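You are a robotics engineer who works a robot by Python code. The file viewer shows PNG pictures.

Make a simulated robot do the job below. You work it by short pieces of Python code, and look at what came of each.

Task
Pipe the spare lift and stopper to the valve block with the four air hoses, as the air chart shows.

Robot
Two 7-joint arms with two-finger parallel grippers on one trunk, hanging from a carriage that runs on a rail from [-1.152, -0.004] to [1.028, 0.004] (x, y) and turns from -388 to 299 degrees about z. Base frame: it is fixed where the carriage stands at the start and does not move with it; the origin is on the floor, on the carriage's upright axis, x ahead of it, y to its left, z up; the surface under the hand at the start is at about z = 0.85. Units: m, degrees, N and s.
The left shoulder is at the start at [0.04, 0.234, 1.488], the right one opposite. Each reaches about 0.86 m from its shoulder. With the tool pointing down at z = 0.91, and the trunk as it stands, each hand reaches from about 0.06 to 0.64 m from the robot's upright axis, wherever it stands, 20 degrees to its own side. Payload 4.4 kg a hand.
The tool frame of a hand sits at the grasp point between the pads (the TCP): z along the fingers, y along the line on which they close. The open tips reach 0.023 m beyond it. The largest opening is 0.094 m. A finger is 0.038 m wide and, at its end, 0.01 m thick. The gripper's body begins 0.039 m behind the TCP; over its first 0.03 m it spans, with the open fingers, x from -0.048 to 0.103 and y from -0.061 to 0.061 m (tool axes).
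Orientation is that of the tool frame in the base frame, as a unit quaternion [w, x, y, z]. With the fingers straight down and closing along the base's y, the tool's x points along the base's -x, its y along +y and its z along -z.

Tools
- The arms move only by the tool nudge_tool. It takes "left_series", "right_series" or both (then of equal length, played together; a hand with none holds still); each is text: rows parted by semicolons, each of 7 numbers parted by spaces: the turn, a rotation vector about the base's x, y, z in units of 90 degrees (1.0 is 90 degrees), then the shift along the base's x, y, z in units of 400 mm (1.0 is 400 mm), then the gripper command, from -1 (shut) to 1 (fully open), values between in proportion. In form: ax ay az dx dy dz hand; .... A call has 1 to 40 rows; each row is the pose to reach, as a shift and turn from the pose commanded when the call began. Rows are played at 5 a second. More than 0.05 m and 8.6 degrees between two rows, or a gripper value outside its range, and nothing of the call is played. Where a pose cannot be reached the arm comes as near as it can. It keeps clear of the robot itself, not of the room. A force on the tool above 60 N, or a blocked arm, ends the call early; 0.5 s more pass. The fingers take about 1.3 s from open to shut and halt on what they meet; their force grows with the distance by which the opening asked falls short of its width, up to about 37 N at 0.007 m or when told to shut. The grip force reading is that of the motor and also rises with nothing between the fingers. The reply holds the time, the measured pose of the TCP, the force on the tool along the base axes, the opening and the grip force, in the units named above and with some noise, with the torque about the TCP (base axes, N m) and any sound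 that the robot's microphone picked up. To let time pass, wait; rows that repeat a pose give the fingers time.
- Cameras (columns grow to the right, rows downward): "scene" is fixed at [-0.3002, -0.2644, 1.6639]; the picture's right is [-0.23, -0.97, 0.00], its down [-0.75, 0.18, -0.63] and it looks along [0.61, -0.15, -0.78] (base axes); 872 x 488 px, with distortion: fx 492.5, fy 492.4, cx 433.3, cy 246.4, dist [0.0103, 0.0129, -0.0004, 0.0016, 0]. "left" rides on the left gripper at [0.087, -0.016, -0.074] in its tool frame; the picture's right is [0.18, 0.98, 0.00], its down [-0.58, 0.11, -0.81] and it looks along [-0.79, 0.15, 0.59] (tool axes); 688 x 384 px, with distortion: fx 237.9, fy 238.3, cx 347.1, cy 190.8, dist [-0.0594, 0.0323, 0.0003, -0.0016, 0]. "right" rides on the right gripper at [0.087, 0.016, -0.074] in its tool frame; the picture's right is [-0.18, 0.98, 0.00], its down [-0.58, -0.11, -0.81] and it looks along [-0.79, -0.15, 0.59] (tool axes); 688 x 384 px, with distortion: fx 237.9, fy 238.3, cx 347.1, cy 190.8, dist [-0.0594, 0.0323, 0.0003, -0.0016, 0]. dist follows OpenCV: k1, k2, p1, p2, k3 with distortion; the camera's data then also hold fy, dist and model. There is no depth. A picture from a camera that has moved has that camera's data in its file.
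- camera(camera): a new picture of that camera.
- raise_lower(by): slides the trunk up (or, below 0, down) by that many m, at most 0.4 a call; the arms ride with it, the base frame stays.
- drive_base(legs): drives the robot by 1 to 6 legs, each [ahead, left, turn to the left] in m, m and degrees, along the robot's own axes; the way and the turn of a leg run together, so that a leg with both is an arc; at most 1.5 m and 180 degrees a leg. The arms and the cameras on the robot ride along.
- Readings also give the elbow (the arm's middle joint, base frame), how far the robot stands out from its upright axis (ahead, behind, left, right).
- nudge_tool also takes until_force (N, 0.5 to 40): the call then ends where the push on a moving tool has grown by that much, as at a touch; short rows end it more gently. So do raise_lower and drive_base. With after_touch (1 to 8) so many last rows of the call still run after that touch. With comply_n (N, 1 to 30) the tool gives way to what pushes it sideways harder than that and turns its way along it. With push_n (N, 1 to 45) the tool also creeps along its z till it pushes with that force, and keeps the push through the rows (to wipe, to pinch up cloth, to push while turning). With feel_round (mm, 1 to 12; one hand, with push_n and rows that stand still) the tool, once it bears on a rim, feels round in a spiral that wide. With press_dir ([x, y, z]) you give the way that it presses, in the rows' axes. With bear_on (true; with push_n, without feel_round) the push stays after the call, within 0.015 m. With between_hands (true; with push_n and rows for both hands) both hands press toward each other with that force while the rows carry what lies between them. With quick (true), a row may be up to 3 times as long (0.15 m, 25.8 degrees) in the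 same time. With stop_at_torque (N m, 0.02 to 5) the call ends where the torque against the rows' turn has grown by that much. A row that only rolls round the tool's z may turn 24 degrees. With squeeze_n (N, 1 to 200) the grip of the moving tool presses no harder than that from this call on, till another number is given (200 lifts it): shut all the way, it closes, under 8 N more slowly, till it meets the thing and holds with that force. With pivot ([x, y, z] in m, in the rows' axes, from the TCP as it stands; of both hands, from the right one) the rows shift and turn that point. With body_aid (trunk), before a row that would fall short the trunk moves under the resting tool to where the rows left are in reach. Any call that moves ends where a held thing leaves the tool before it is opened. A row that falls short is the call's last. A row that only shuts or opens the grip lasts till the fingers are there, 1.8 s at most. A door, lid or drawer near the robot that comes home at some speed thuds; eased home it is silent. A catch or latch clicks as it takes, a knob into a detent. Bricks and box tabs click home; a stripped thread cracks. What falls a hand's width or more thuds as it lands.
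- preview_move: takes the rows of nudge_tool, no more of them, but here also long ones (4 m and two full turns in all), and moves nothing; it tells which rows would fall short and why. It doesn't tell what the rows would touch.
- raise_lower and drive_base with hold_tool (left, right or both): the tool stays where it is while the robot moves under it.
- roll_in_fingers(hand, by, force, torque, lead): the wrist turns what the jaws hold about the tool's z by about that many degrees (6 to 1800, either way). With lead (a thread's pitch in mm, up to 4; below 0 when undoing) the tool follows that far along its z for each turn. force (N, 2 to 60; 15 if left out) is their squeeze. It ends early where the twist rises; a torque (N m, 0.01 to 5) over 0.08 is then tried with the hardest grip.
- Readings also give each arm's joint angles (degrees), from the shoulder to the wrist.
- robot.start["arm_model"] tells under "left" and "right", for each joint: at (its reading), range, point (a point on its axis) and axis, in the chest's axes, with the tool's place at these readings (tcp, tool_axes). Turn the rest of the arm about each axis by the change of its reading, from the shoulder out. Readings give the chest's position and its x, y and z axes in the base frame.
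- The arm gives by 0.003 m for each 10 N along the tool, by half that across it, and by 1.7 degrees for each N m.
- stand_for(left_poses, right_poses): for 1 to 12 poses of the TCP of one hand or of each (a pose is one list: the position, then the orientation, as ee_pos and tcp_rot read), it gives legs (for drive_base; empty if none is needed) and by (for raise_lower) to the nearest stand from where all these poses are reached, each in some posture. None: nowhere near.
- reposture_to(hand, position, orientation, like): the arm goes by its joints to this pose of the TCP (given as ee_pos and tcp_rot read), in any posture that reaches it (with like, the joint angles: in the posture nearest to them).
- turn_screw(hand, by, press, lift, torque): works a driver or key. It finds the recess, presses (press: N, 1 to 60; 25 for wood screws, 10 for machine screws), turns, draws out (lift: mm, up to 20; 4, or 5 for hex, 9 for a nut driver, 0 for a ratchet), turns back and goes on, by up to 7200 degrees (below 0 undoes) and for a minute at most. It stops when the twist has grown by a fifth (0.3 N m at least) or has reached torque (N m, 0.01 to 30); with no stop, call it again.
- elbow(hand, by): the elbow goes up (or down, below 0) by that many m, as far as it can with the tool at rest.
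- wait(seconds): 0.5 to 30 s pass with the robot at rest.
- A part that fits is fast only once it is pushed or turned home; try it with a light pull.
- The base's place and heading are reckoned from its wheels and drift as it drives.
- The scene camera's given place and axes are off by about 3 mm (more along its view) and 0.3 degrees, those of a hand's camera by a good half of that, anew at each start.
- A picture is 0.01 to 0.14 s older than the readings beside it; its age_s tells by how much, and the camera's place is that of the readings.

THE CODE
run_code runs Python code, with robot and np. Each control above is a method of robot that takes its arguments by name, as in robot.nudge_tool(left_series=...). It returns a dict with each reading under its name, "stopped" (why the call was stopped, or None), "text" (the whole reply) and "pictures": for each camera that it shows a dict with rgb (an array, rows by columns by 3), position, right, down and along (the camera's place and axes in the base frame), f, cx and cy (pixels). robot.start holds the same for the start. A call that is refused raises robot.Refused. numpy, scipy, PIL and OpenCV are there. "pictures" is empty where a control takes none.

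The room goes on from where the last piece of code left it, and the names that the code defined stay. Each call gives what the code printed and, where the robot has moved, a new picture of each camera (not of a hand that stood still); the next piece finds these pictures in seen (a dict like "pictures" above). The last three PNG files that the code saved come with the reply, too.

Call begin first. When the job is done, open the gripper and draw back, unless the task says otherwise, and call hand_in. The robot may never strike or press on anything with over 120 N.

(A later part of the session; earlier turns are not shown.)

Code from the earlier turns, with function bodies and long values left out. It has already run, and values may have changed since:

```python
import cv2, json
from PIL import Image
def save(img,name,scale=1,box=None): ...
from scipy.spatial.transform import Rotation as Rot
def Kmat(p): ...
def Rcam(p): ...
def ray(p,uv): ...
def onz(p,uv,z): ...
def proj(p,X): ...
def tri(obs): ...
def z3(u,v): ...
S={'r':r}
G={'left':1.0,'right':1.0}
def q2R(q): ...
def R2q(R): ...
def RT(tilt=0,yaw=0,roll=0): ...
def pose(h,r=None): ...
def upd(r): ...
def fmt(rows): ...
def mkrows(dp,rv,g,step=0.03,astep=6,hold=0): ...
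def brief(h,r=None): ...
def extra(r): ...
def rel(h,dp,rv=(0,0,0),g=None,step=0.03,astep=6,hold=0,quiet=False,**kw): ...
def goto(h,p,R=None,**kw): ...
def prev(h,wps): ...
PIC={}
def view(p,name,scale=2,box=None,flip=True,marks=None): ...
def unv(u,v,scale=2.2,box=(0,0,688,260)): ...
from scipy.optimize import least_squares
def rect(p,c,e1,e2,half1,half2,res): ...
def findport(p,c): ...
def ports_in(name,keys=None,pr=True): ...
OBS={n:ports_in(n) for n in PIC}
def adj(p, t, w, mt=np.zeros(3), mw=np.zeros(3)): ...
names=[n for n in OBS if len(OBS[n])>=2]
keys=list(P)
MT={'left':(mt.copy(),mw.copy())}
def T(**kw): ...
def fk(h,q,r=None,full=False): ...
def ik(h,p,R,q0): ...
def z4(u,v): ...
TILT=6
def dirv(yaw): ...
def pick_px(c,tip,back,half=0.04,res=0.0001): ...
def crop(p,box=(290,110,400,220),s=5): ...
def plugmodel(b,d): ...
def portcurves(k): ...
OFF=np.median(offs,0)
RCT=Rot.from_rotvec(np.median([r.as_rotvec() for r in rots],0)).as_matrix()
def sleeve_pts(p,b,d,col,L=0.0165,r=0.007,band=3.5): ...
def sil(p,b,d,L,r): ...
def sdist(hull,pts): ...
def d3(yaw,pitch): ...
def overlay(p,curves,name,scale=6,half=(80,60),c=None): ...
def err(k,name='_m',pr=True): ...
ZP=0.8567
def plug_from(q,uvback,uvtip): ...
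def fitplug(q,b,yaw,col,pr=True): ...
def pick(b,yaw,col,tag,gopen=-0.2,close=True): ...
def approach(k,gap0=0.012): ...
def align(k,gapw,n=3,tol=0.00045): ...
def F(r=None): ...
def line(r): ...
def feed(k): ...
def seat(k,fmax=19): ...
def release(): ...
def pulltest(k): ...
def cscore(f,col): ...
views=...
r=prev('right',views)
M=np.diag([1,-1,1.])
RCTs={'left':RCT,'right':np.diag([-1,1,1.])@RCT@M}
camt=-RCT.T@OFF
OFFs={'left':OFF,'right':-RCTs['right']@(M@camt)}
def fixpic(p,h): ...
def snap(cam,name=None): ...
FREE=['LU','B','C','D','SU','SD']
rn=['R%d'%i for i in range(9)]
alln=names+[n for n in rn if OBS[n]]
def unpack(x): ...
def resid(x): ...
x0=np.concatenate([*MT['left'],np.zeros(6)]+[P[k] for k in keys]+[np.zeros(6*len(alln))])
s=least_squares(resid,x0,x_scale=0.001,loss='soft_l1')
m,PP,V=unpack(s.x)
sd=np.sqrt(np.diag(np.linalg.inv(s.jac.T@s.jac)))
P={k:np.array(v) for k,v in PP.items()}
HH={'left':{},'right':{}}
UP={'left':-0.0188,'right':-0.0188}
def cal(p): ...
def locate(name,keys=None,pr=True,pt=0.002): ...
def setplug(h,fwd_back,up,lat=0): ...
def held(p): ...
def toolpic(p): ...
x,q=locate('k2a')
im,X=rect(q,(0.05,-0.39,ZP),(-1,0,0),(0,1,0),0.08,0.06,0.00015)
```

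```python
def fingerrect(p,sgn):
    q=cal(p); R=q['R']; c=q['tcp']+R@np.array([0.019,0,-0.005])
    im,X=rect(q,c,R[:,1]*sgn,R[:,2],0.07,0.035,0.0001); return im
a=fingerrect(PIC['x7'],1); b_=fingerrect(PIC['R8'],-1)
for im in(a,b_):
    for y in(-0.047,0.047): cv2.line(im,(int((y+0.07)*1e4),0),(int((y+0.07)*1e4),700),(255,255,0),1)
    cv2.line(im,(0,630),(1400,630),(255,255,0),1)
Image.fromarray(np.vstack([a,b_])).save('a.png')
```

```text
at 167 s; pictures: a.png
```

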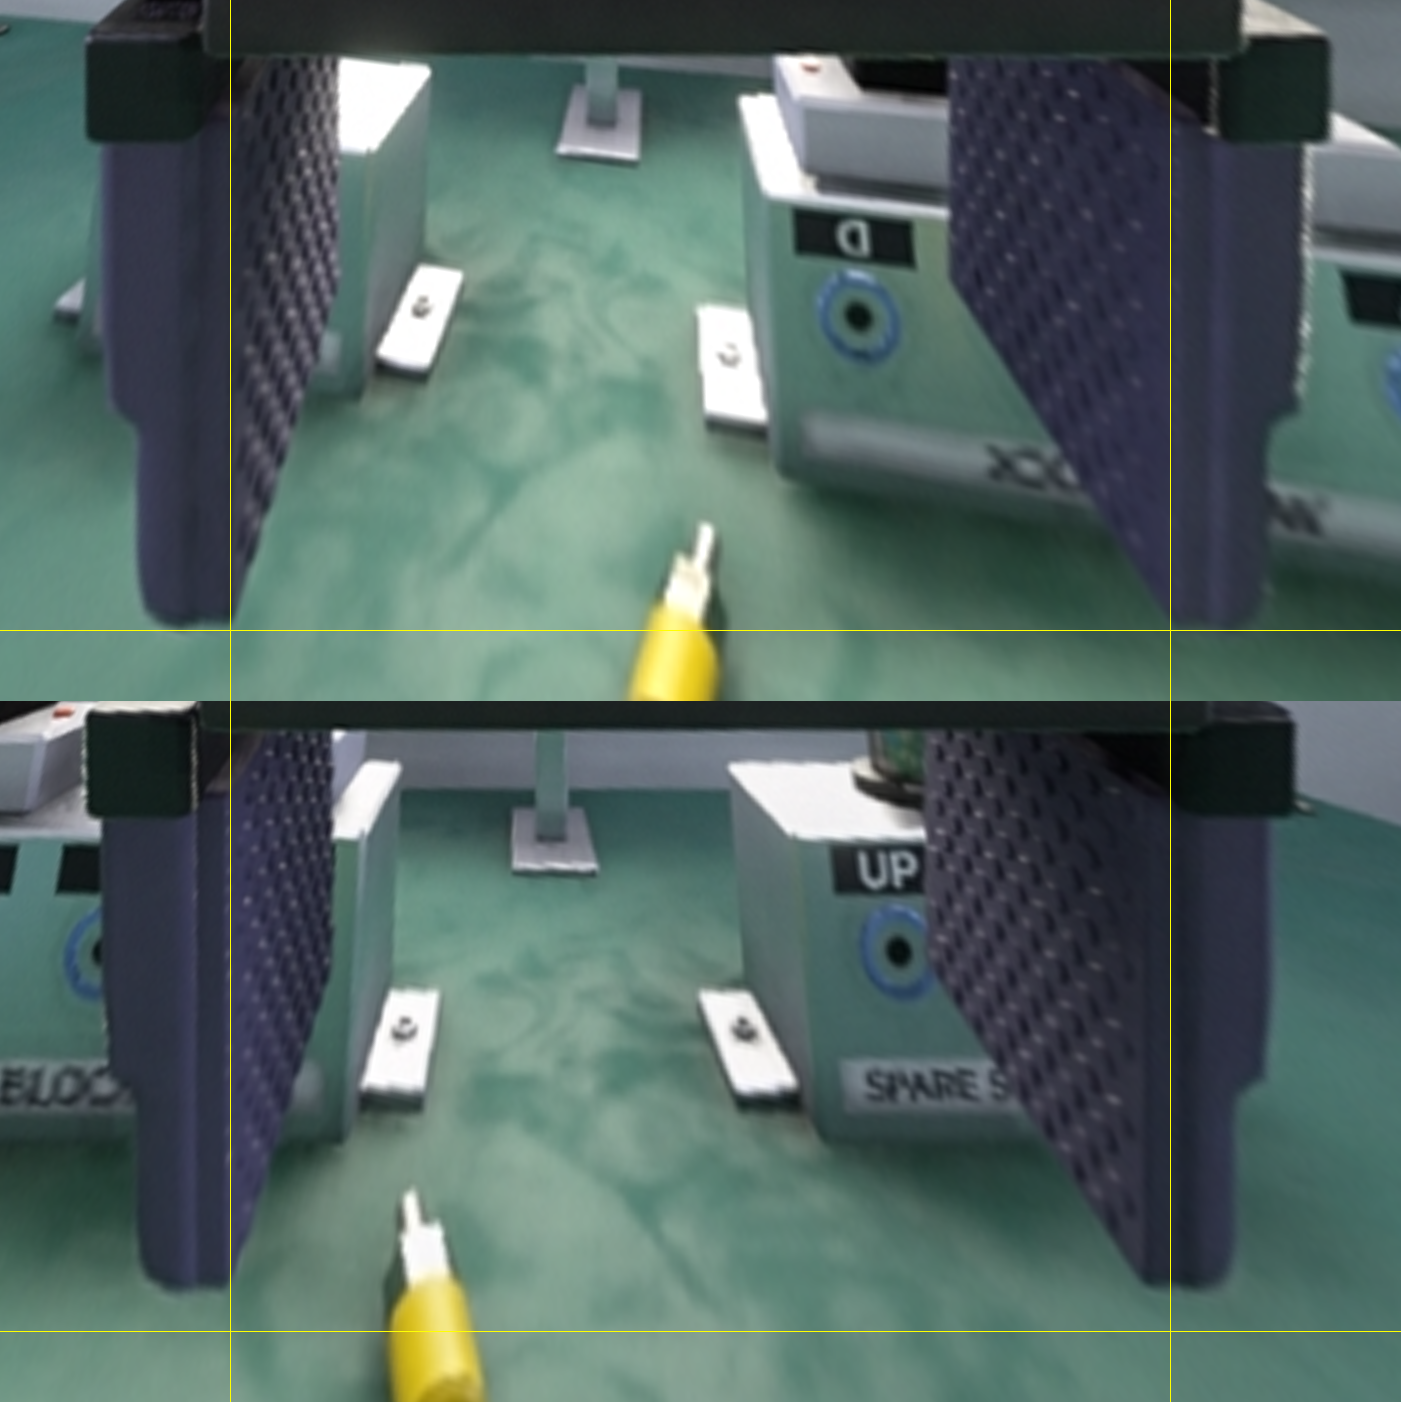

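```python
OFFs['right']=OFFs['right']+RCTs['right']@np.array([-0.0019,0.0010,-0.0012])
def cscore(f,col):
    r,g,b=f[...,0],f[...,1],f[...,2]; s=r+g+b+30
    if col=='blue': return (b-g)/s,0.09
    if col=='red': return (r-g)/s,0.05
    if col=='yellow': return (r-b)/s,0.14
    if col=='black': return (r-g)/s,-0.045
ZT={'z':0.8747}
def down(h,b,yaw,col,tag,gopen=-0.2):
    g=b-0.0045*dirv(yaw)
    goto(h,(g[0],g[1],0.897),RT(TILT,yaw),g=gopen,hold=1,step=0.015,quiet=True)
    q=cal(snap(h,tag+'1')); b,yaw=fitplug(q,b,yaw,col); g=b-0.0045*dirv(yaw)
    ia=overlay(q,plugmodel(b,dirv(yaw)),None,6,(45,55))
    rel(h,np.array([g[0],g[1],0.880])-q['tcp'],Rot.from_matrix(RT(TILT,yaw)@q['R'].T).as_rotvec(),step=0.004,until_force=4,quiet=True)
    if S['r']['stopped']: brief(h); return False
    r=rel(h,(0,0,-0.011),step=0.001,until_force=2.5,quiet=True); brief(h)
    if not r['stopped'] or abs(r[h+'_ee_pos'][2]-ZT['z'])>0.003: print('odd touch'); return False
    rel(h,(0,0,0.0005),hold=1,quiet=True)
    q0=toolpic(snap(h,tag+'2')); bt,yt=fitplug(q0,np.array([0,-0.0045,ZP]),0,col)
    if abs(bt[0])>0.002 or abs(bt[1]+0.0045)>0.0013 or abs(yt)>4:
        Rz=Rot.from_euler('z',yaw,degrees=True).as_matrix()
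        rel(h,Rz@np.array([bt[0],bt[1]+0.0045,0]),(0,0,np.radians(yt)),hold=1,step=0.002,quiet=True)
        q0=toolpic(snap(h,tag+'2')); bt,yt=fitplug(q0,np.array([0,-0.0045,ZP]),0,col)
    setplug(h,-bt[1],UP[h]); S['i0']=overlay(q0,held(q0),None,6,(45,55),c=(347,160))
    Image.fromarray(np.hstack([ia,S['i0']])).save('a.png'); return True
def grip(h,tag,lift=0.037):
    rel(h,(0,0,0),g=-1,hold=2,quiet=True); brief(h)
    q1=toolpic(snap(h,tag+'3'))
    rel(h,(0,0,lift),step=0.01,hold=1,quiet=True); brief(h)
    q2=toolpic(snap(h,tag+'4'))
    Image.fromarray(np.hstack([S['i0']]+[overlay(q,held(q),None,6,(45,55),c=(347,160)) for q in(q1,q2)])).save('b.png')
b=np.array([0.0138,-0.3875,ZP]); yaw=31
g=b-0.0045*dirv(yaw); goto('right',(g[0],g[1],0.93),RT(TILT,yaw),g=-0.2,hold=2)
q=cal(snap('right','k2b')); b,yaw=fitplug(q,b,yaw,'black'); overlay(q,plugmodel(b,dirv(yaw)),'b.png')
down('right',b,yaw,'black','k2')
```

```text
right t 168.3 p [ 0.0114 -0.3855  0.9304] tilt/roll/yaw [ 5.9  0.1 31.1] F [0.3, 0.2, 0.7] T [0.02, 0.02, -0.04] w 0.0371 gf 0.1 stop None
    right joints allow a turn about the tool's z of: [240.0, -190.0]
fit [ 0.0109 -0.3901 43.3738] medres 0.76 n 73
fit [ 0.0143 -0.3923 40.0724] medres 0.64 n 105
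right t 172.7 p [ 0.0117 -0.3913  0.875 ] tilt/roll/yaw [ 6.   0.4 39.8] F [-0.8, 0.4, 0.7] T [0.02, -0.02, 0.03] w 0.0371 gf 0.1 stop stopped in row 7 (right hand): the force on the tool changed by as much as was asked; the commanded pose now lies on the row's line, as far along as the tool got
fit [-0.0002 -0.0062 -3.1098] medres 0.63 n 110
fit [-0.0004 -0.01    0.0019] medres 0.43 n 102
at 174 s; pictures: scene, right, b.png, a.png
```

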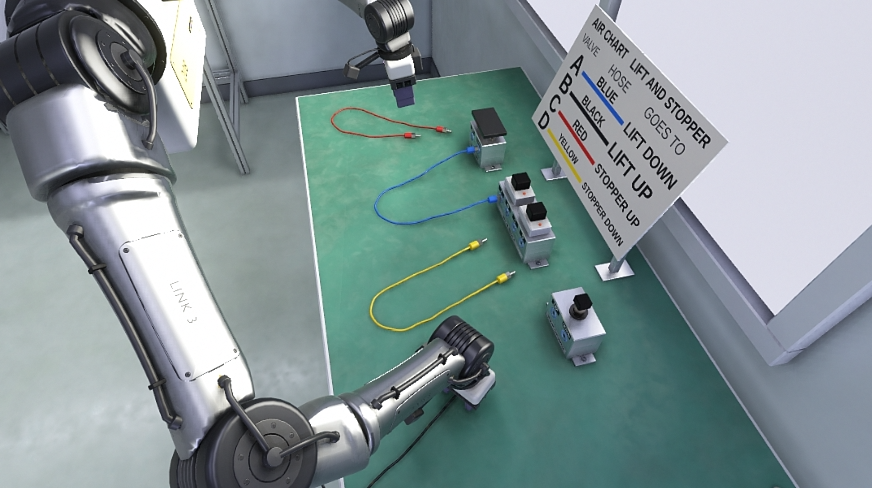

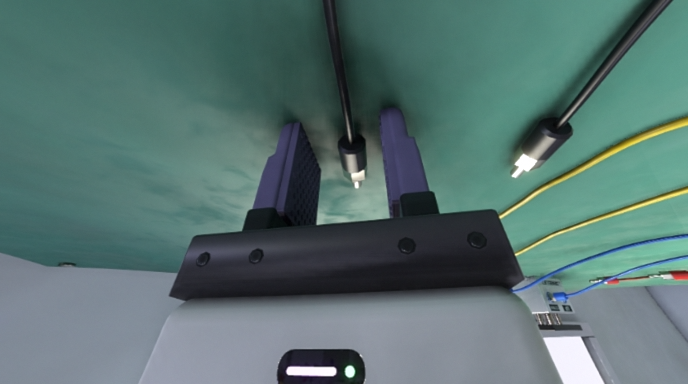

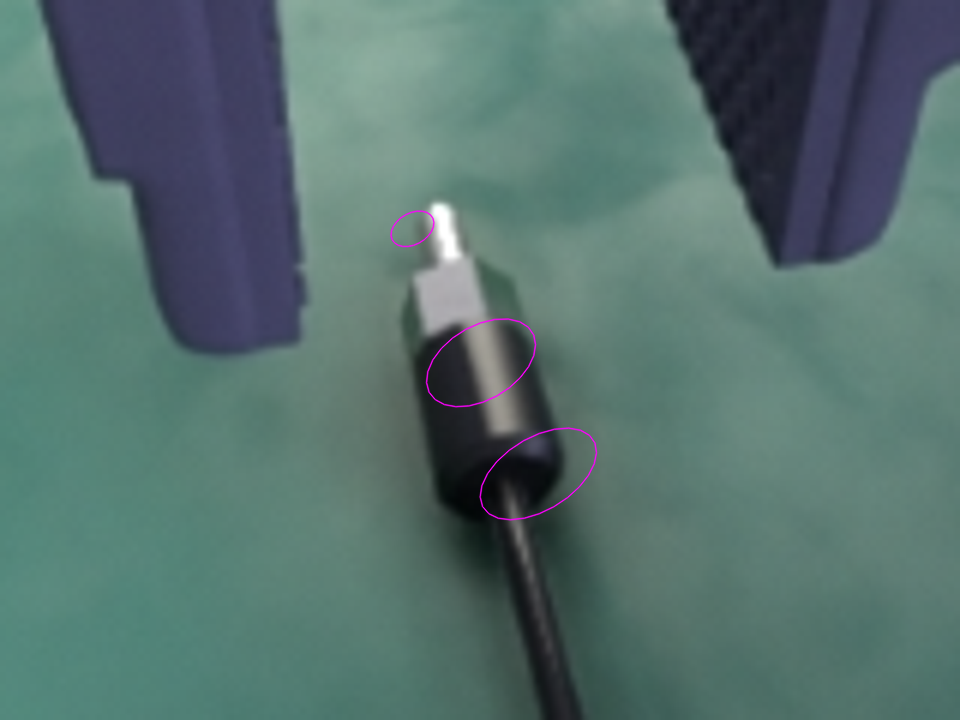

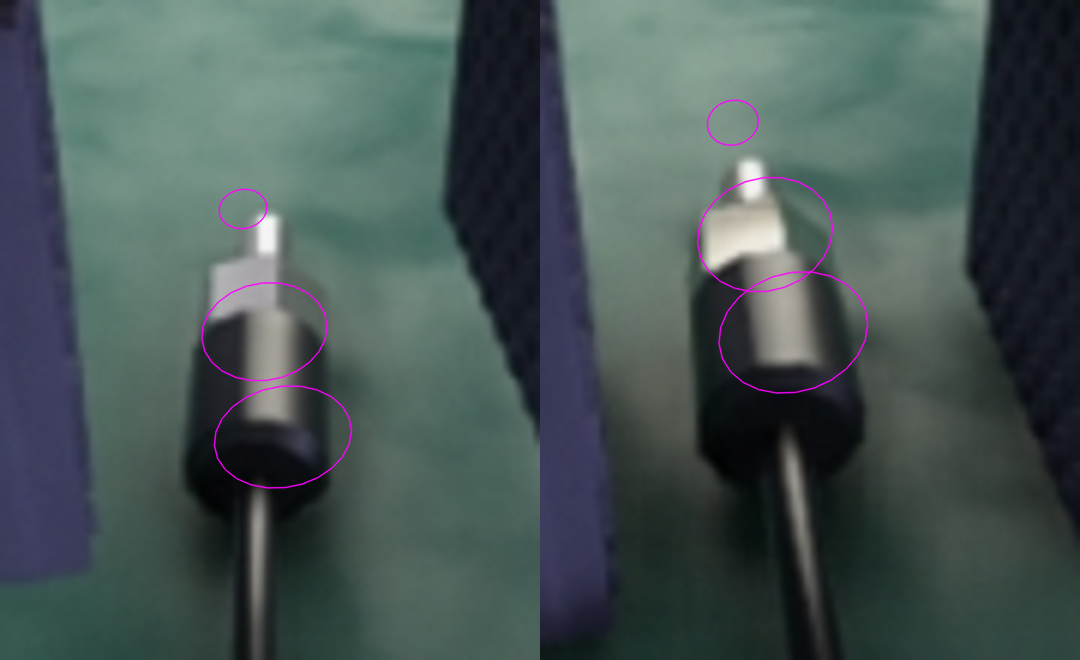

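```python
def unov(x,y,c=(347,160),half=(45,55),s=6):
    W,Hh=2*half[0]*s,2*half[1]*s
    return (c[0]-half[0]+(W-1-x+0.5)/s-0.5,c[1]-half[1]+(Hh-1-y+0.5)/s-0.5)
def toolyaw(h):
    R=pose(h)[1]; return np.degrees(np.arctan2(R[1,1],R[0,1]))
def recentre(h,tag,back,tip):
    q0=toolpic(PIC[tag+'2']); bt,yt=plug_from(q0,unov(*back),unov(*tip)); yaw=toolyaw(h)
    Rz=Rot.from_euler('z',yaw,degrees=True).as_matrix()
    rel(h,Rz@(np.array([bt[0],bt[1],0])-0.0045*dirv(yt)),(0,0,np.radians(yt)),hold=2,step=0.002,astep=2,until_force=4)
    q0=toolpic(snap(h,tag+'2')); setplug(h,0.0045,UP[h]); S['i0']=overlay(q0,held(q0),'a.png',6,(45,55),c=(347,160))
recentre('right','k2',(781-540,427),(748-540,181))
```

```text
back [0.0033 0.0024 0.8567] yaw -4.5 len 0.0398
right t 175.1 p [ 0.0124 -0.3857  0.8746] tilt/roll/yaw [ 5.9  0.3 32.4] F [0.6, -0.3, 0.0] T [0.02, 0.0, 0.01] w 0.0371 gf 0.0 stop None
    right joints allow a turn about the tool's z of: [240.0, -190.0]
at 175 s; pictures: scene, right, a.png
```

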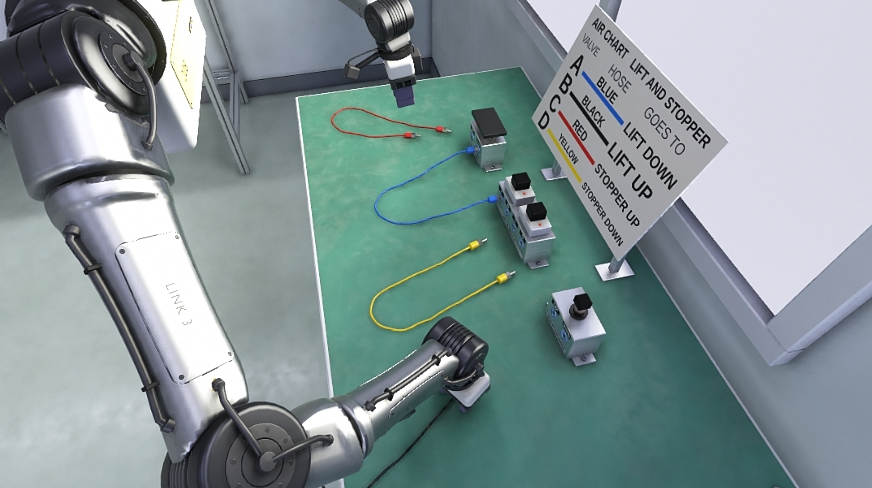

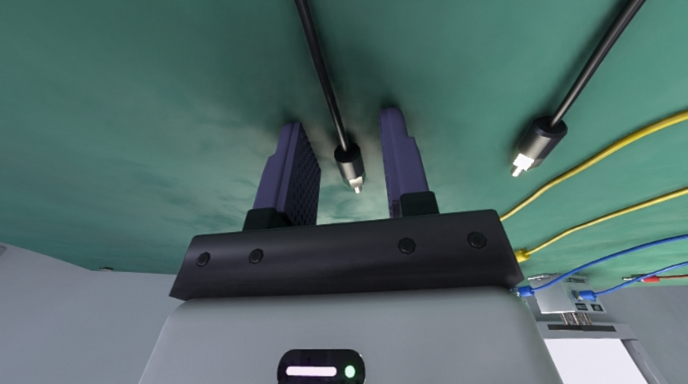

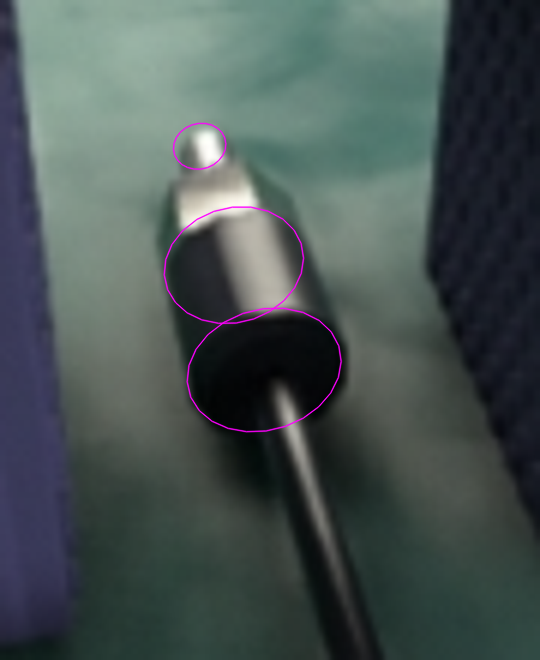

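```python
grip('right','k2')
goto('right',(0.02,-0.45,0.96),RT(TILT,20),step=0.015)
r=upd(robot.drive_base(legs=[[0,-0.15,0]])); print(r['text'])
```

```text
right t 176.5 p [ 0.0123 -0.3856  0.8746] tilt/roll/yaw [ 5.9  0.3 32.4] F [0.5, -1.3, -0.3] T [0.03, 0.02, -0.02] w 0.0137 gf 37.2 stop None
right t 177.7 p [ 0.0114 -0.3852  0.912 ] tilt/roll/yaw [ 5.9  0.3 32.4] F [-0.2, 0.3, -0.6] T [0.02, 0.03, -0.01] w 0.0137 gf 36.9 stop None
right t 179.4 p [ 0.0197 -0.4495  0.9603] tilt/roll/yaw [ 6.1 -0.1 20. ] F [-0.4, -1.1, 0.1] T [-0.01, -0.01, -0.01] w 0.0137 gf 37.3 stop None
    right joints allow a turn about the tool's z of: [230.0, -190.0]
time_s: 181.0
left_ee_pos: [0.4731, -0.4205, 1.0505]
left_tcp_rot: [0.04, 0.706, 0.706, -0.039]
left_wrist_force: [0.0, -0.2, -0.7]
left_ft_torque: [0.03, -0.02, 0.03]
left_gripper_width: 0.0325
left_gripper_force: 0.0
left_joint angles: [48.7, 50.4, -73.2, 119.0, 54.2, -85.5, 65.3]
left_elbow: [0.7545, -0.2402, 1.2379]
right_ee_pos: [-0.1273, -0.4511, 0.9609]
right_tcp_rot: [0.045, 0.573, 0.818, -0.03]
right_wrist_force: [-0.6, 0.0, -0.1]
right_ft_torque: [0.02, -0.02, 0.01]
right_gripper_width: 0.0137
right_gripper_force: 37.0
right_joint angles: [26.3, 57.2, -50.5, 98.3, 56.0, -70.9, 14.0]
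right_elbow: [-0.2849, -0.1584, 1.2114]
trunk travel left (down, up): [-0.54, 0.23]
robot x, y, heading: [0.2513, 0.0036, -89.8]
stands out: [0.495, 0.094, 0.577, 0.618]
chest position: [0.2506, 0.0011, 1.4024]
chest axes: [[0.0042, -1.0, 0.0], [1.0, 0.0042, -0.0003], [0.0003, 0.0, 1.0]]
at 181 s; pictures: scene, right, left, b.png
```

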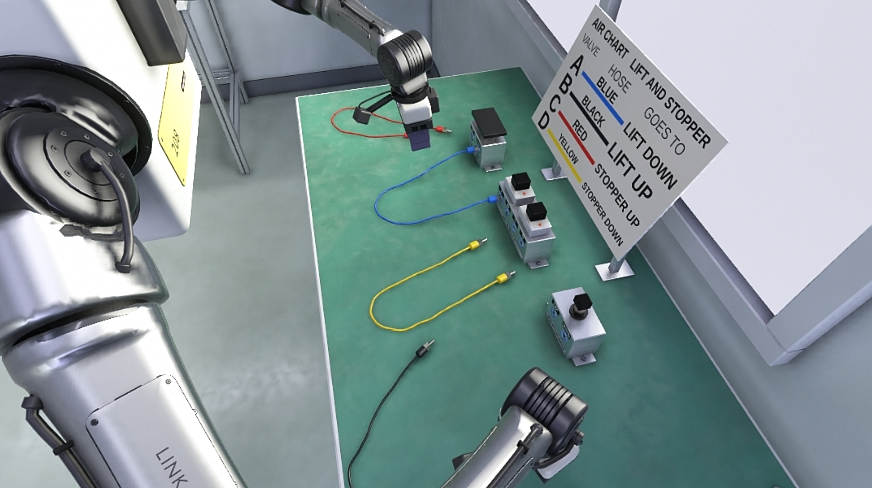

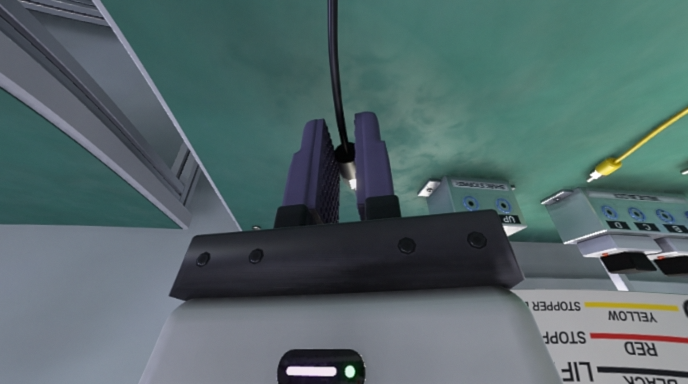

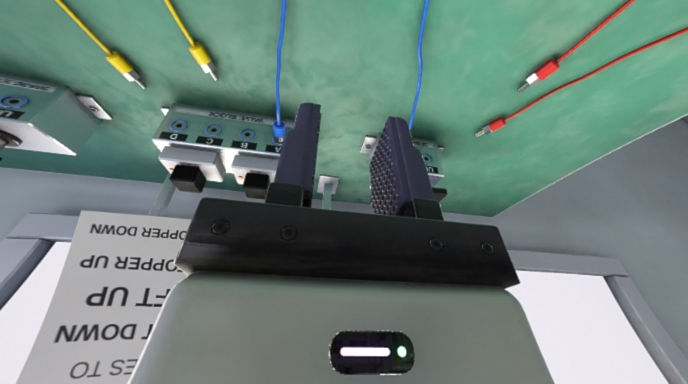

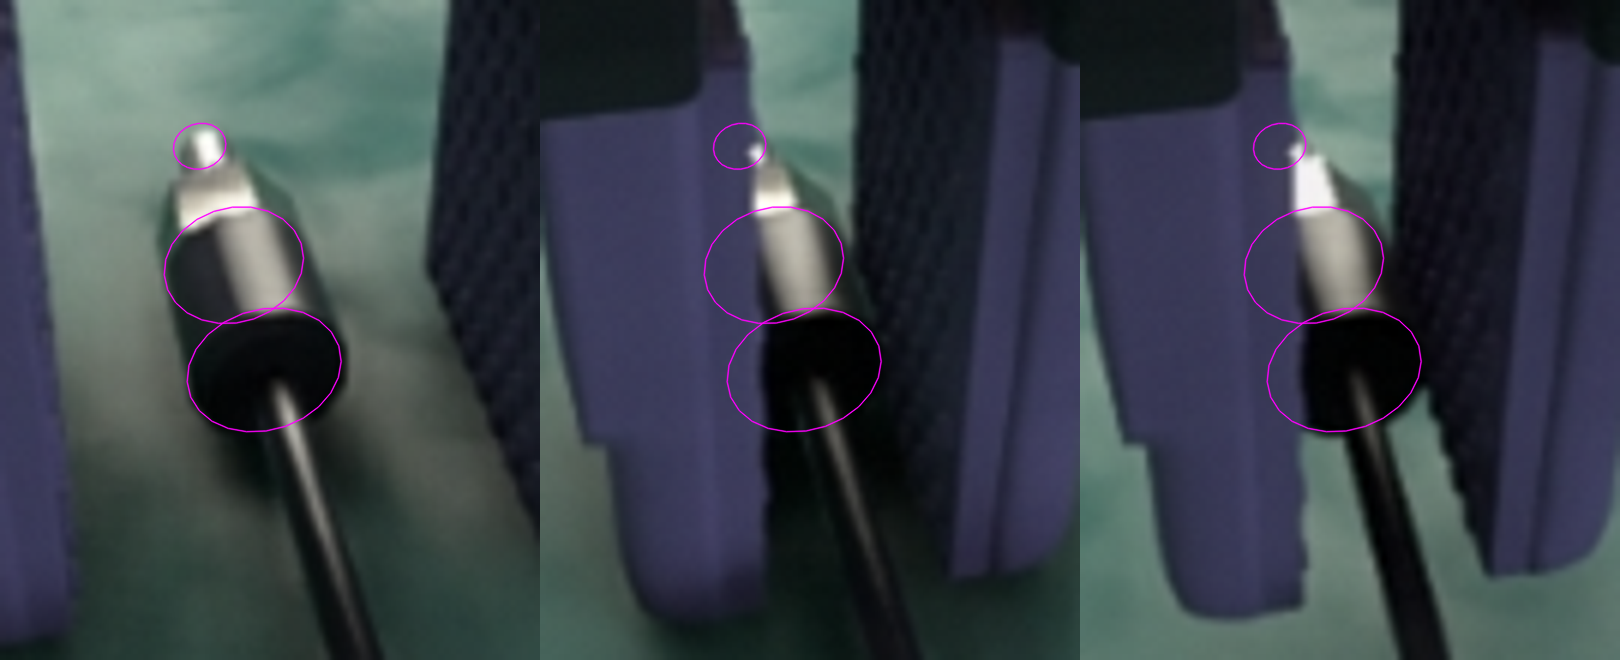

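```python
r=prev('left',[((0.25,-0.34,1.02),RT(TILT,15)),((0.10,-0.33,0.93),RT(TILT,29)),((0.10,-0.33,0.875),RT(TILT,29))])
if 'every row' in r['text']:
    goto('left',(0.25,-0.34,1.02),RT(TILT,15),g=-0.2,quiet=True); goto('left',(0.097,-0.328,0.93),RT(TILT,29),hold=2)
    q=cal(snap('left','k1a')); CC=(0.11,-0.345,ZP)
    im,X=rect(q,CC,(-1,0,0),(0,1,0),0.04,0.04,0.0001); Image.fromarray(im).save('a.png')
```

```text
every row is in reach
left t 185.0 p [ 0.0994 -0.3276  0.9291] tilt/roll/yaw [ 5.7 -0.  29.1] F [0.1, 0.2, 0.0] T [0.02, 0.0, -0.01] w 0.0374 gf 0.1 stop None
    left joints allow a turn about the tool's z of: [310.0, -60.0]
at 185 s; pictures: scene, left, a.png
```

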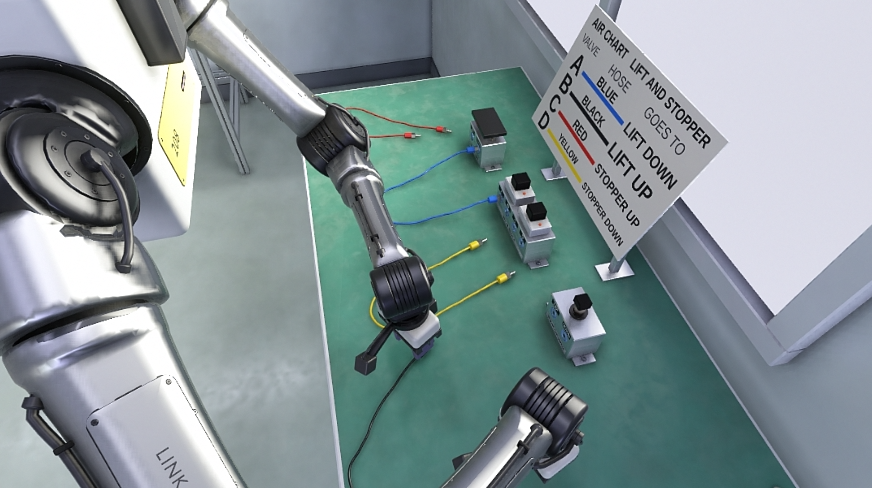

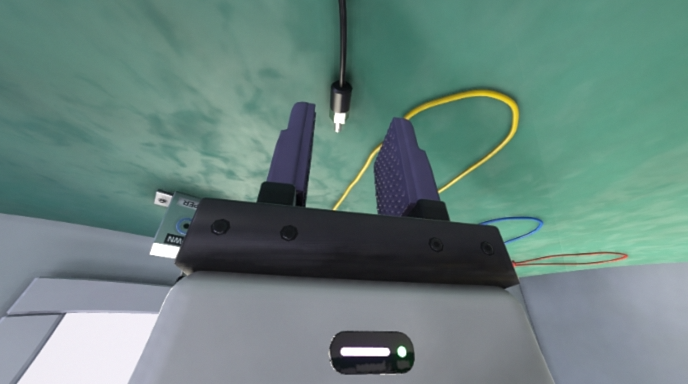

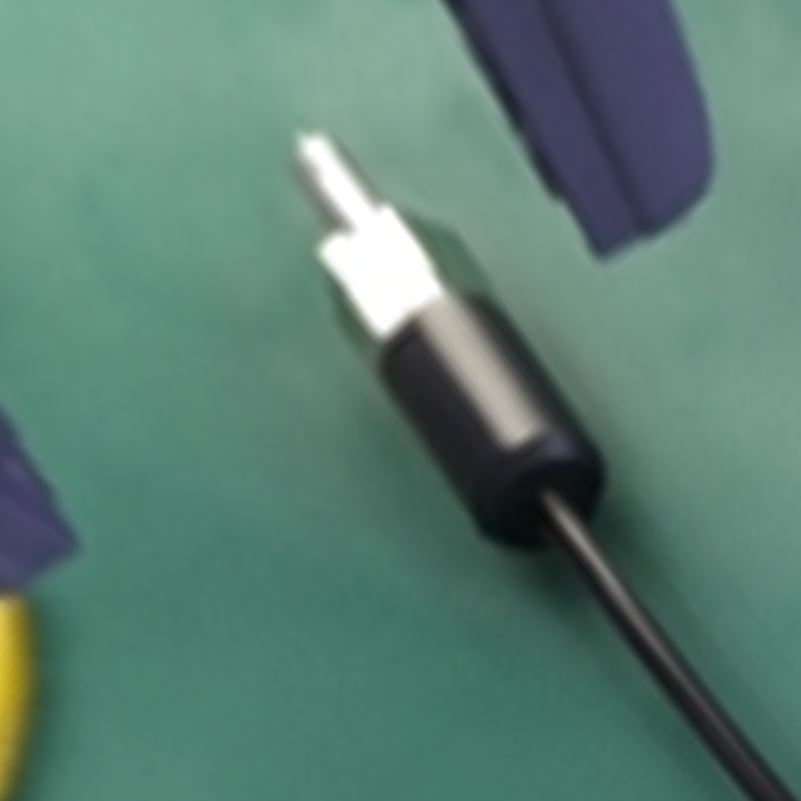

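```python
def down_manual(h,b,yaw,tag,gopen=-0.2):
    g=b-0.0045*dirv(yaw); q=cal(snap(h))
    rel(h,np.array([g[0],g[1],0.897])-q['tcp'],Rot.from_matrix(RT(TILT,yaw)@q['R'].T).as_rotvec(),step=0.012,g=gopen,quiet=True)
    rel(h,(0,0,-0.016),step=0.004,until_force=4,quiet=True)
    if S['r']['stopped']: brief(h); return False
    r=rel(h,(0,0,-0.012),step=0.001,until_force=2.5,quiet=True); brief(h)
    if not r['stopped'] or abs(r[h+'_ee_pos'][2]-ZT['z'])>0.003: print('odd touch'); return False
    rel(h,(0,0,0.0005),hold=1,quiet=True)
    q0=toolpic(snap(h,tag+'2')); setplug(h,0.0045,UP[h]); S['i0']=overlay(q0,held(q0),'a.png',6,(45,55),c=(347,160)); return True
b,yaw=pick_px(CC,(316,152),(540,490))
down_manual('left',b,yaw,'k1')
```

```text
back [ 0.096  -0.336   0.8567] yaw 33.5 len 0.040548736108539804
left t 189.3 p [ 0.0934 -0.3321  0.875 ] tilt/roll/yaw [ 6.1  0.1 33.4] F [0.0, -0.3, 0.2] T [0.01, 0.02, 0.02] w 0.0374 gf 0.5 stop stopped in row 8 (left hand): the force on the tool changed by as much as was asked; the commanded pose now lies on the row's line, as far along as the tool got
at 190 s; pictures: scene, left, a.png
```

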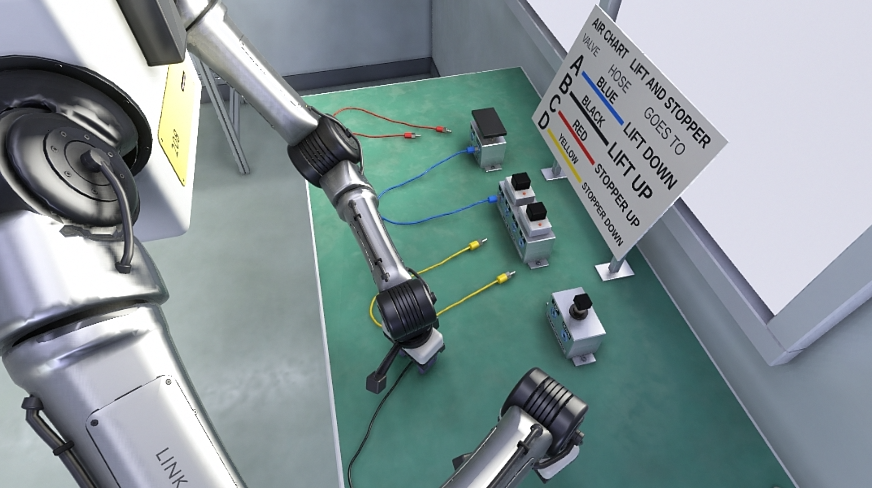

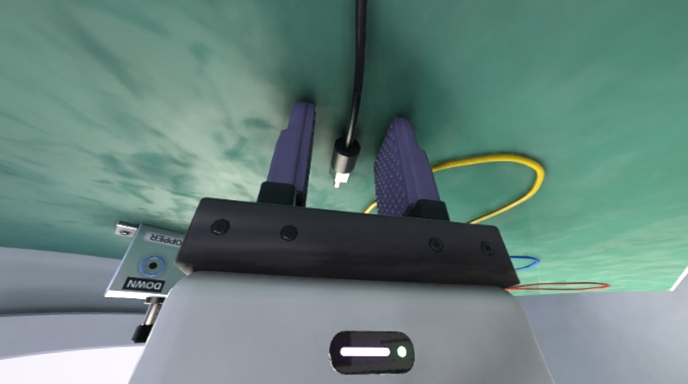

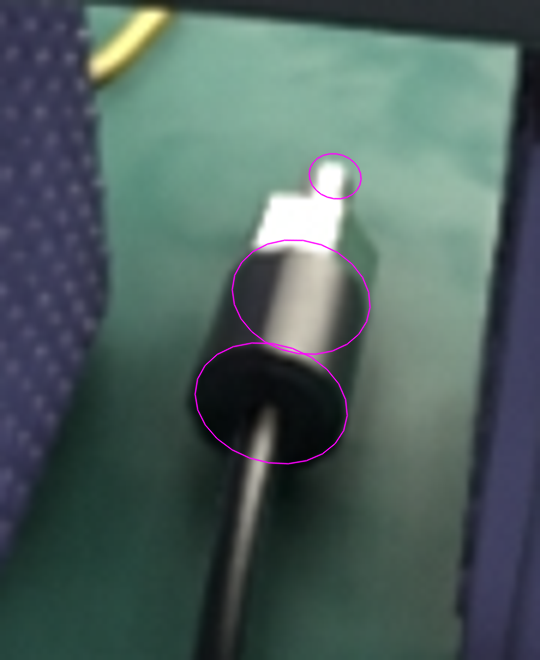

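```python
grip('left','k1')
def both(tl,Rl,tr,Rr,step=0.02,astep=5,hold=1,preview=False,**kw):
    ds=[]
    for h,t,R in(('left',tl,Rl),('right',tr,Rr)):
        p0,Rc=pose(h); ds.append((np.array(t)-p0,Rot.from_matrix(R@Rc.T).as_rotvec()))
    n=max(1,int(np.ceil(max(max(np.linalg.norm(d)/step,np.degrees(np.linalg.norm(rv))/astep) for d,rv in ds))))
    ser={}
    for h,(d,rv) in zip(('left','right'),ds):
        rows=[list(np.degrees(rv)*(i/n)/90)+list(d*(i/n)/0.4)+[G[h]] for i in range(1,n+1)]; rows+=[rows[-1]]*hold; ser[h+'_series']=fmt(rows)
    pv=robot.preview_move(**ser); print(pv['text'])
    if preview or 'every row' not in pv['text']: return None
    r=upd(robot.nudge_tool(**ser,**kw)); brief('left'); brief('right'); return r
both((0.13,-0.40,1.19),RT(TILT,0),(-0.13,-0.40,1.19),RT(TILT,0))
```

```text
left t 191.2 p [ 0.0949 -0.3323  0.8757] tilt/roll/yaw [ 6.   0.3 33.4] F [-0.9, 0.5, -0.6] T [0.01, 0.0, 0.01] w 0.0136 gf 36.9 stop None
left t 192.5 p [ 0.0938 -0.3329  0.9132] tilt/roll/yaw [ 6.   0.3 33.4] F [0.5, 0.4, -0.4] T [0.01, 0.01, 0.0] w 0.0136 gf 37.0 stop None
every row is in reach
left t 196.2 p [ 0.1305 -0.3981  1.1899] tilt/roll/yaw [6.  0.2 0.3] F [0.3, -0.3, -0.6] T [0.04, 0.01, -0.04] w 0.0136 gf 37.0 stop None
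right t 196.2 p [-0.1308 -0.3993  1.1893] tilt/roll/yaw [ 6.1  0.1 -0.2] F [-0.3, -0.1, -0.9] T [-0.01, -0.01, 0.01] w 0.0137 gf 37.0 stop None
at 196 s; pictures: scene, right, left, b.png
```

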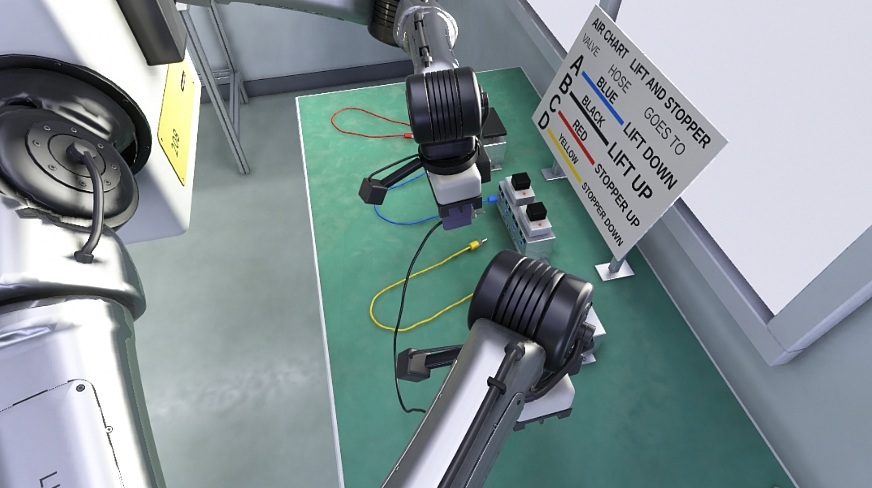

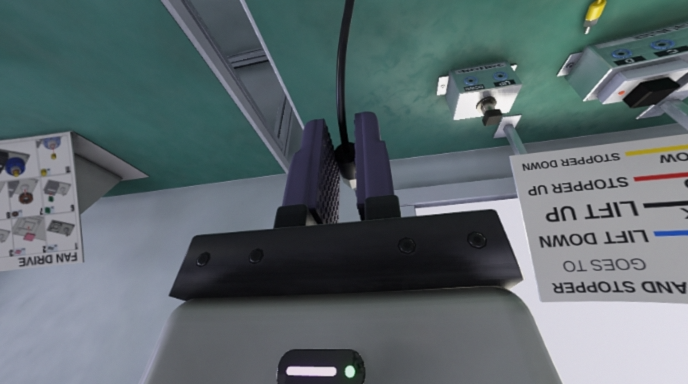

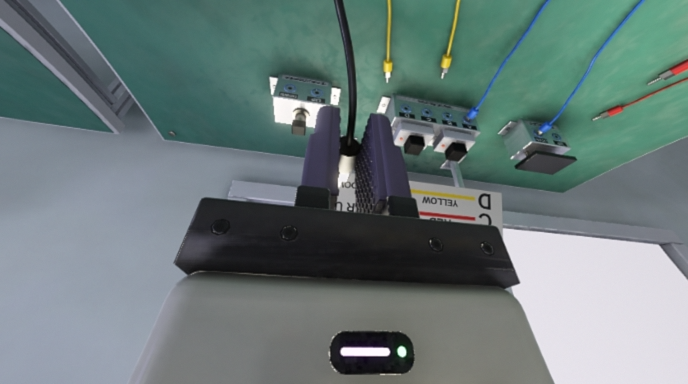

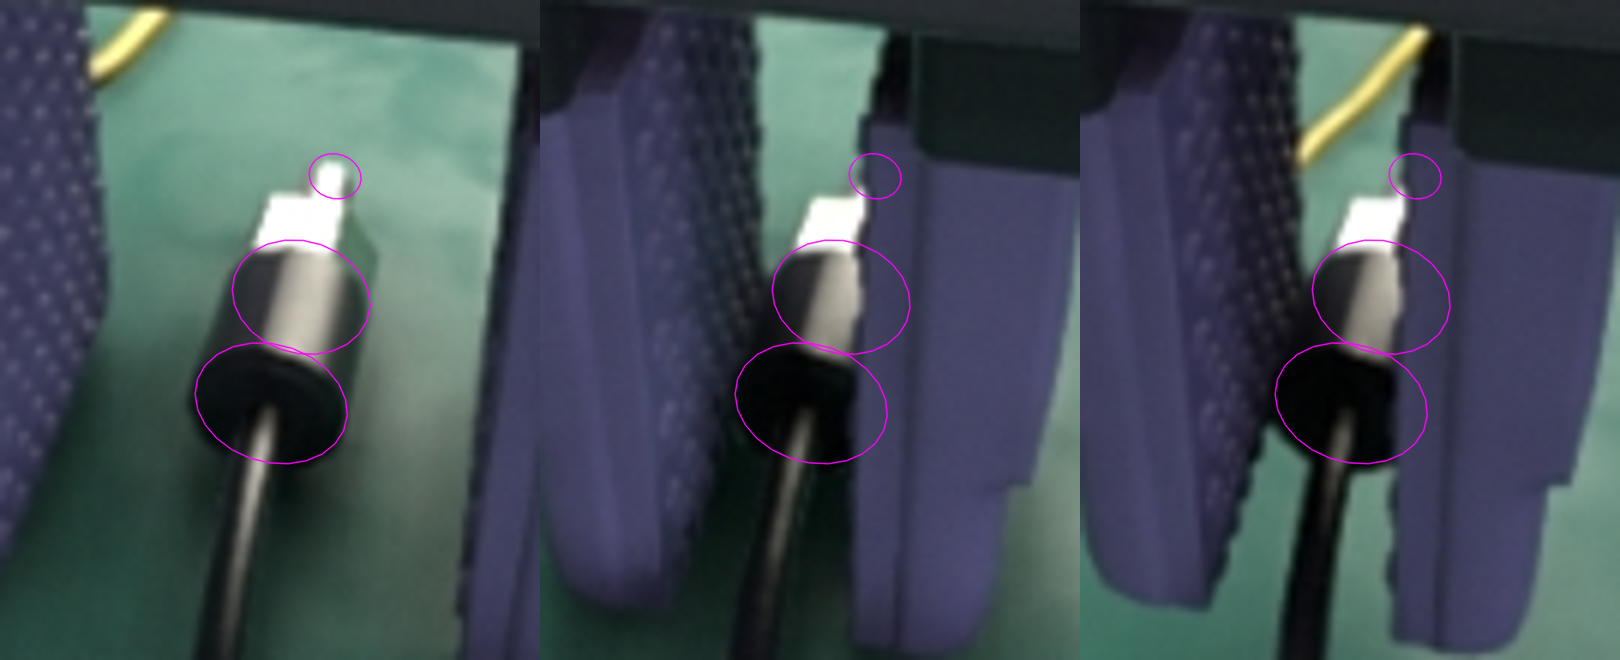

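```python
setplug('left',0.0036,UP['left'])
r=both((0.383,-0.38,1.19),RT(TILT,0),(0.121,-0.38,1.19),RT(TILT,0),step=0.015)
if r:
    r=upd(robot.drive_base(legs=[[0,0.24,0]])); print(r['text'])
    r=upd(robot.wait(seconds=1.5))
```

```text
every row is in reach
left t 200.8 p [ 0.3833 -0.3796  1.1891] tilt/roll/yaw [ 6.3 -0.2 -0.2] F [-0.8, 0.7, -0.3] T [0.0, 0.0, -0.01] w 0.0136 gf 36.9 stop None
right t 200.8 p [ 0.1221 -0.3802  1.1895] tilt/roll/yaw [ 6.1  0.1 -0.2] F [1.0, 0.1, -0.5] T [0.0, 0.0, 0.03] w 0.0137 gf 37.1 stop None
time_s: 202.9
left_ee_pos: [0.624, -0.3793, 1.1897]
left_tcp_rot: [0.04, 0.707, 0.705, -0.038]
left_wrist_force: [0.4, 0.3, -0.2]
left_ft_torque: [0.02, 0.01, -0.01]
left_gripper_width: 0.0136
left_gripper_force: 36.6
left_joint angles: [75.3, 40.8, -83.9, 132.0, 73.1, -94.9, 89.2]
left_elbow: [0.9505, -0.3327, 1.3314]
right_ee_pos: [0.363, -0.3783, 1.189]
right_tcp_rot: [0.037, 0.707, 0.705, -0.038]
right_wrist_force: [0.5, -0.2, -0.7]
right_ft_torque: [0.04, -0.04, 0.0]
right_gripper_width: 0.0137
right_gripper_force: 36.5
right_joint angles: [67.7, 39.8, -75.5, 132.2, 71.0, -101.0, 88.2]
right_elbow: [0.044, -0.3288, 1.2941]
trunk travel left (down, up): [-0.541, 0.229]
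robot x, y, heading: [0.4891, 0.0033, -89.7]
stands out: [0.425, 0.094, 0.525, 0.523]
chest position: [0.4914, 0.002, 1.4039]
chest axes: [[0.0044, -1.0, 0.0], [1.0, 0.0044, 0.0002], [-0.0002, 0.0, 1.0]]
at 205 s; pictures: scene, right, left
```

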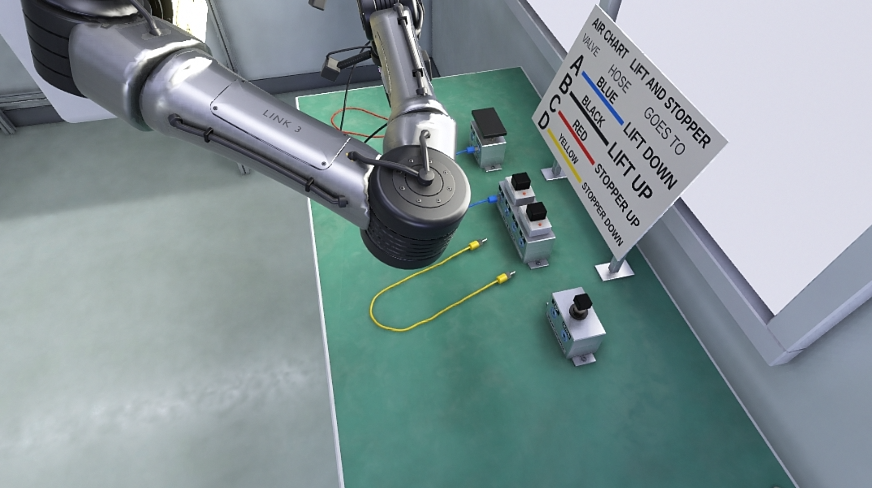

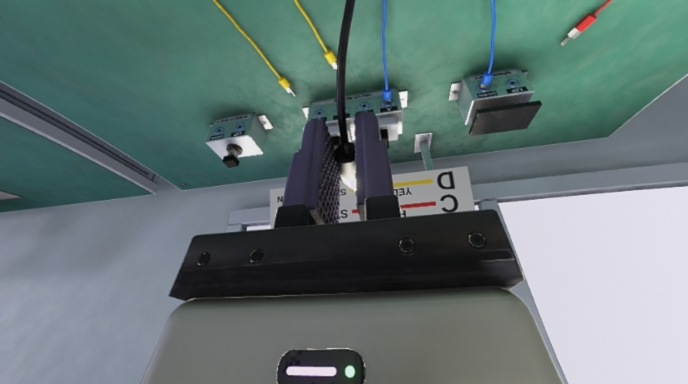

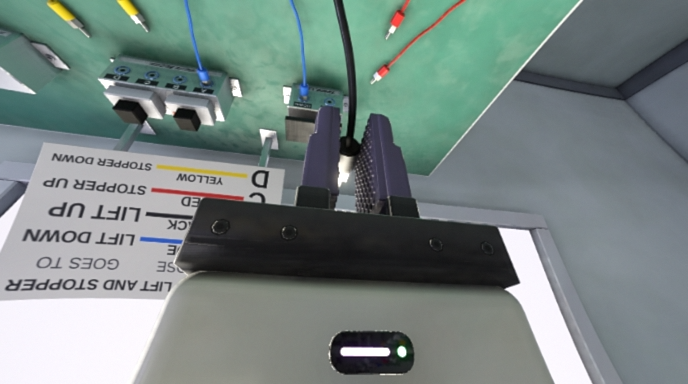

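```python
both((0.624,-0.38,1.10),RT(TILT,0),(0.362,-0.38,1.10),RT(TILT,0),step=0.015,hold=0)
both((0.60,-0.49,0.97),RT(TILT,0),(0.35,-0.49,0.97),RT(TILT,0),step=0.012,hold=3)
snap('left','n0');snap('right','n1')
locate('n0',pt=0.006);locate('n1',pt=0.006);
```

```text
every row is in reach
left t 206.3 p [ 0.6244 -0.3798  1.0997] tilt/roll/yaw [ 6.3 -0.2 -0.2] F [0.2, 0.1, -0.2] T [0.01, -0.02, 0.01] w 0.0136 gf 36.7 stop None
right t 206.3 p [ 0.3617 -0.3816  1.1008] tilt/roll/yaw [ 6.1  0.1 -0. ] F [-0.1, -0.1, 0.4] T [-0.01, 0.01, -0.01] w 0.0137 gf 37.3 stop None
every row is in reach
left t 210.1 p [ 0.5995 -0.4904  0.9704] tilt/roll/yaw [5.6 0.1 0.1] F [-0.4, 0.0, -0.1] T [-0.01, 0.01, 0.02] w 0.0136 gf 36.9 stop None
right t 210.1 p [ 0.3501 -0.4896  0.9693] tilt/roll/yaw [ 6.1  0.1 -0.2] F [0.1, 0.3, -0.6] T [-0.01, 0.0, -0.01] w 0.0137 gf 36.9 stop None
locate ['B'] t mm [ 0.51 -0.77  0.23] w [-0.  0.  0.] sd [4.1  3.56 2.71] maxres px 0.0
locate ['SU', 'SD'] t mm [-0.77  0.37  0.09] w [0. 0. 0.] sd [1.71 1.45 0.93] maxres px 0.01
at 210 s; pictures: scene, right, left
```

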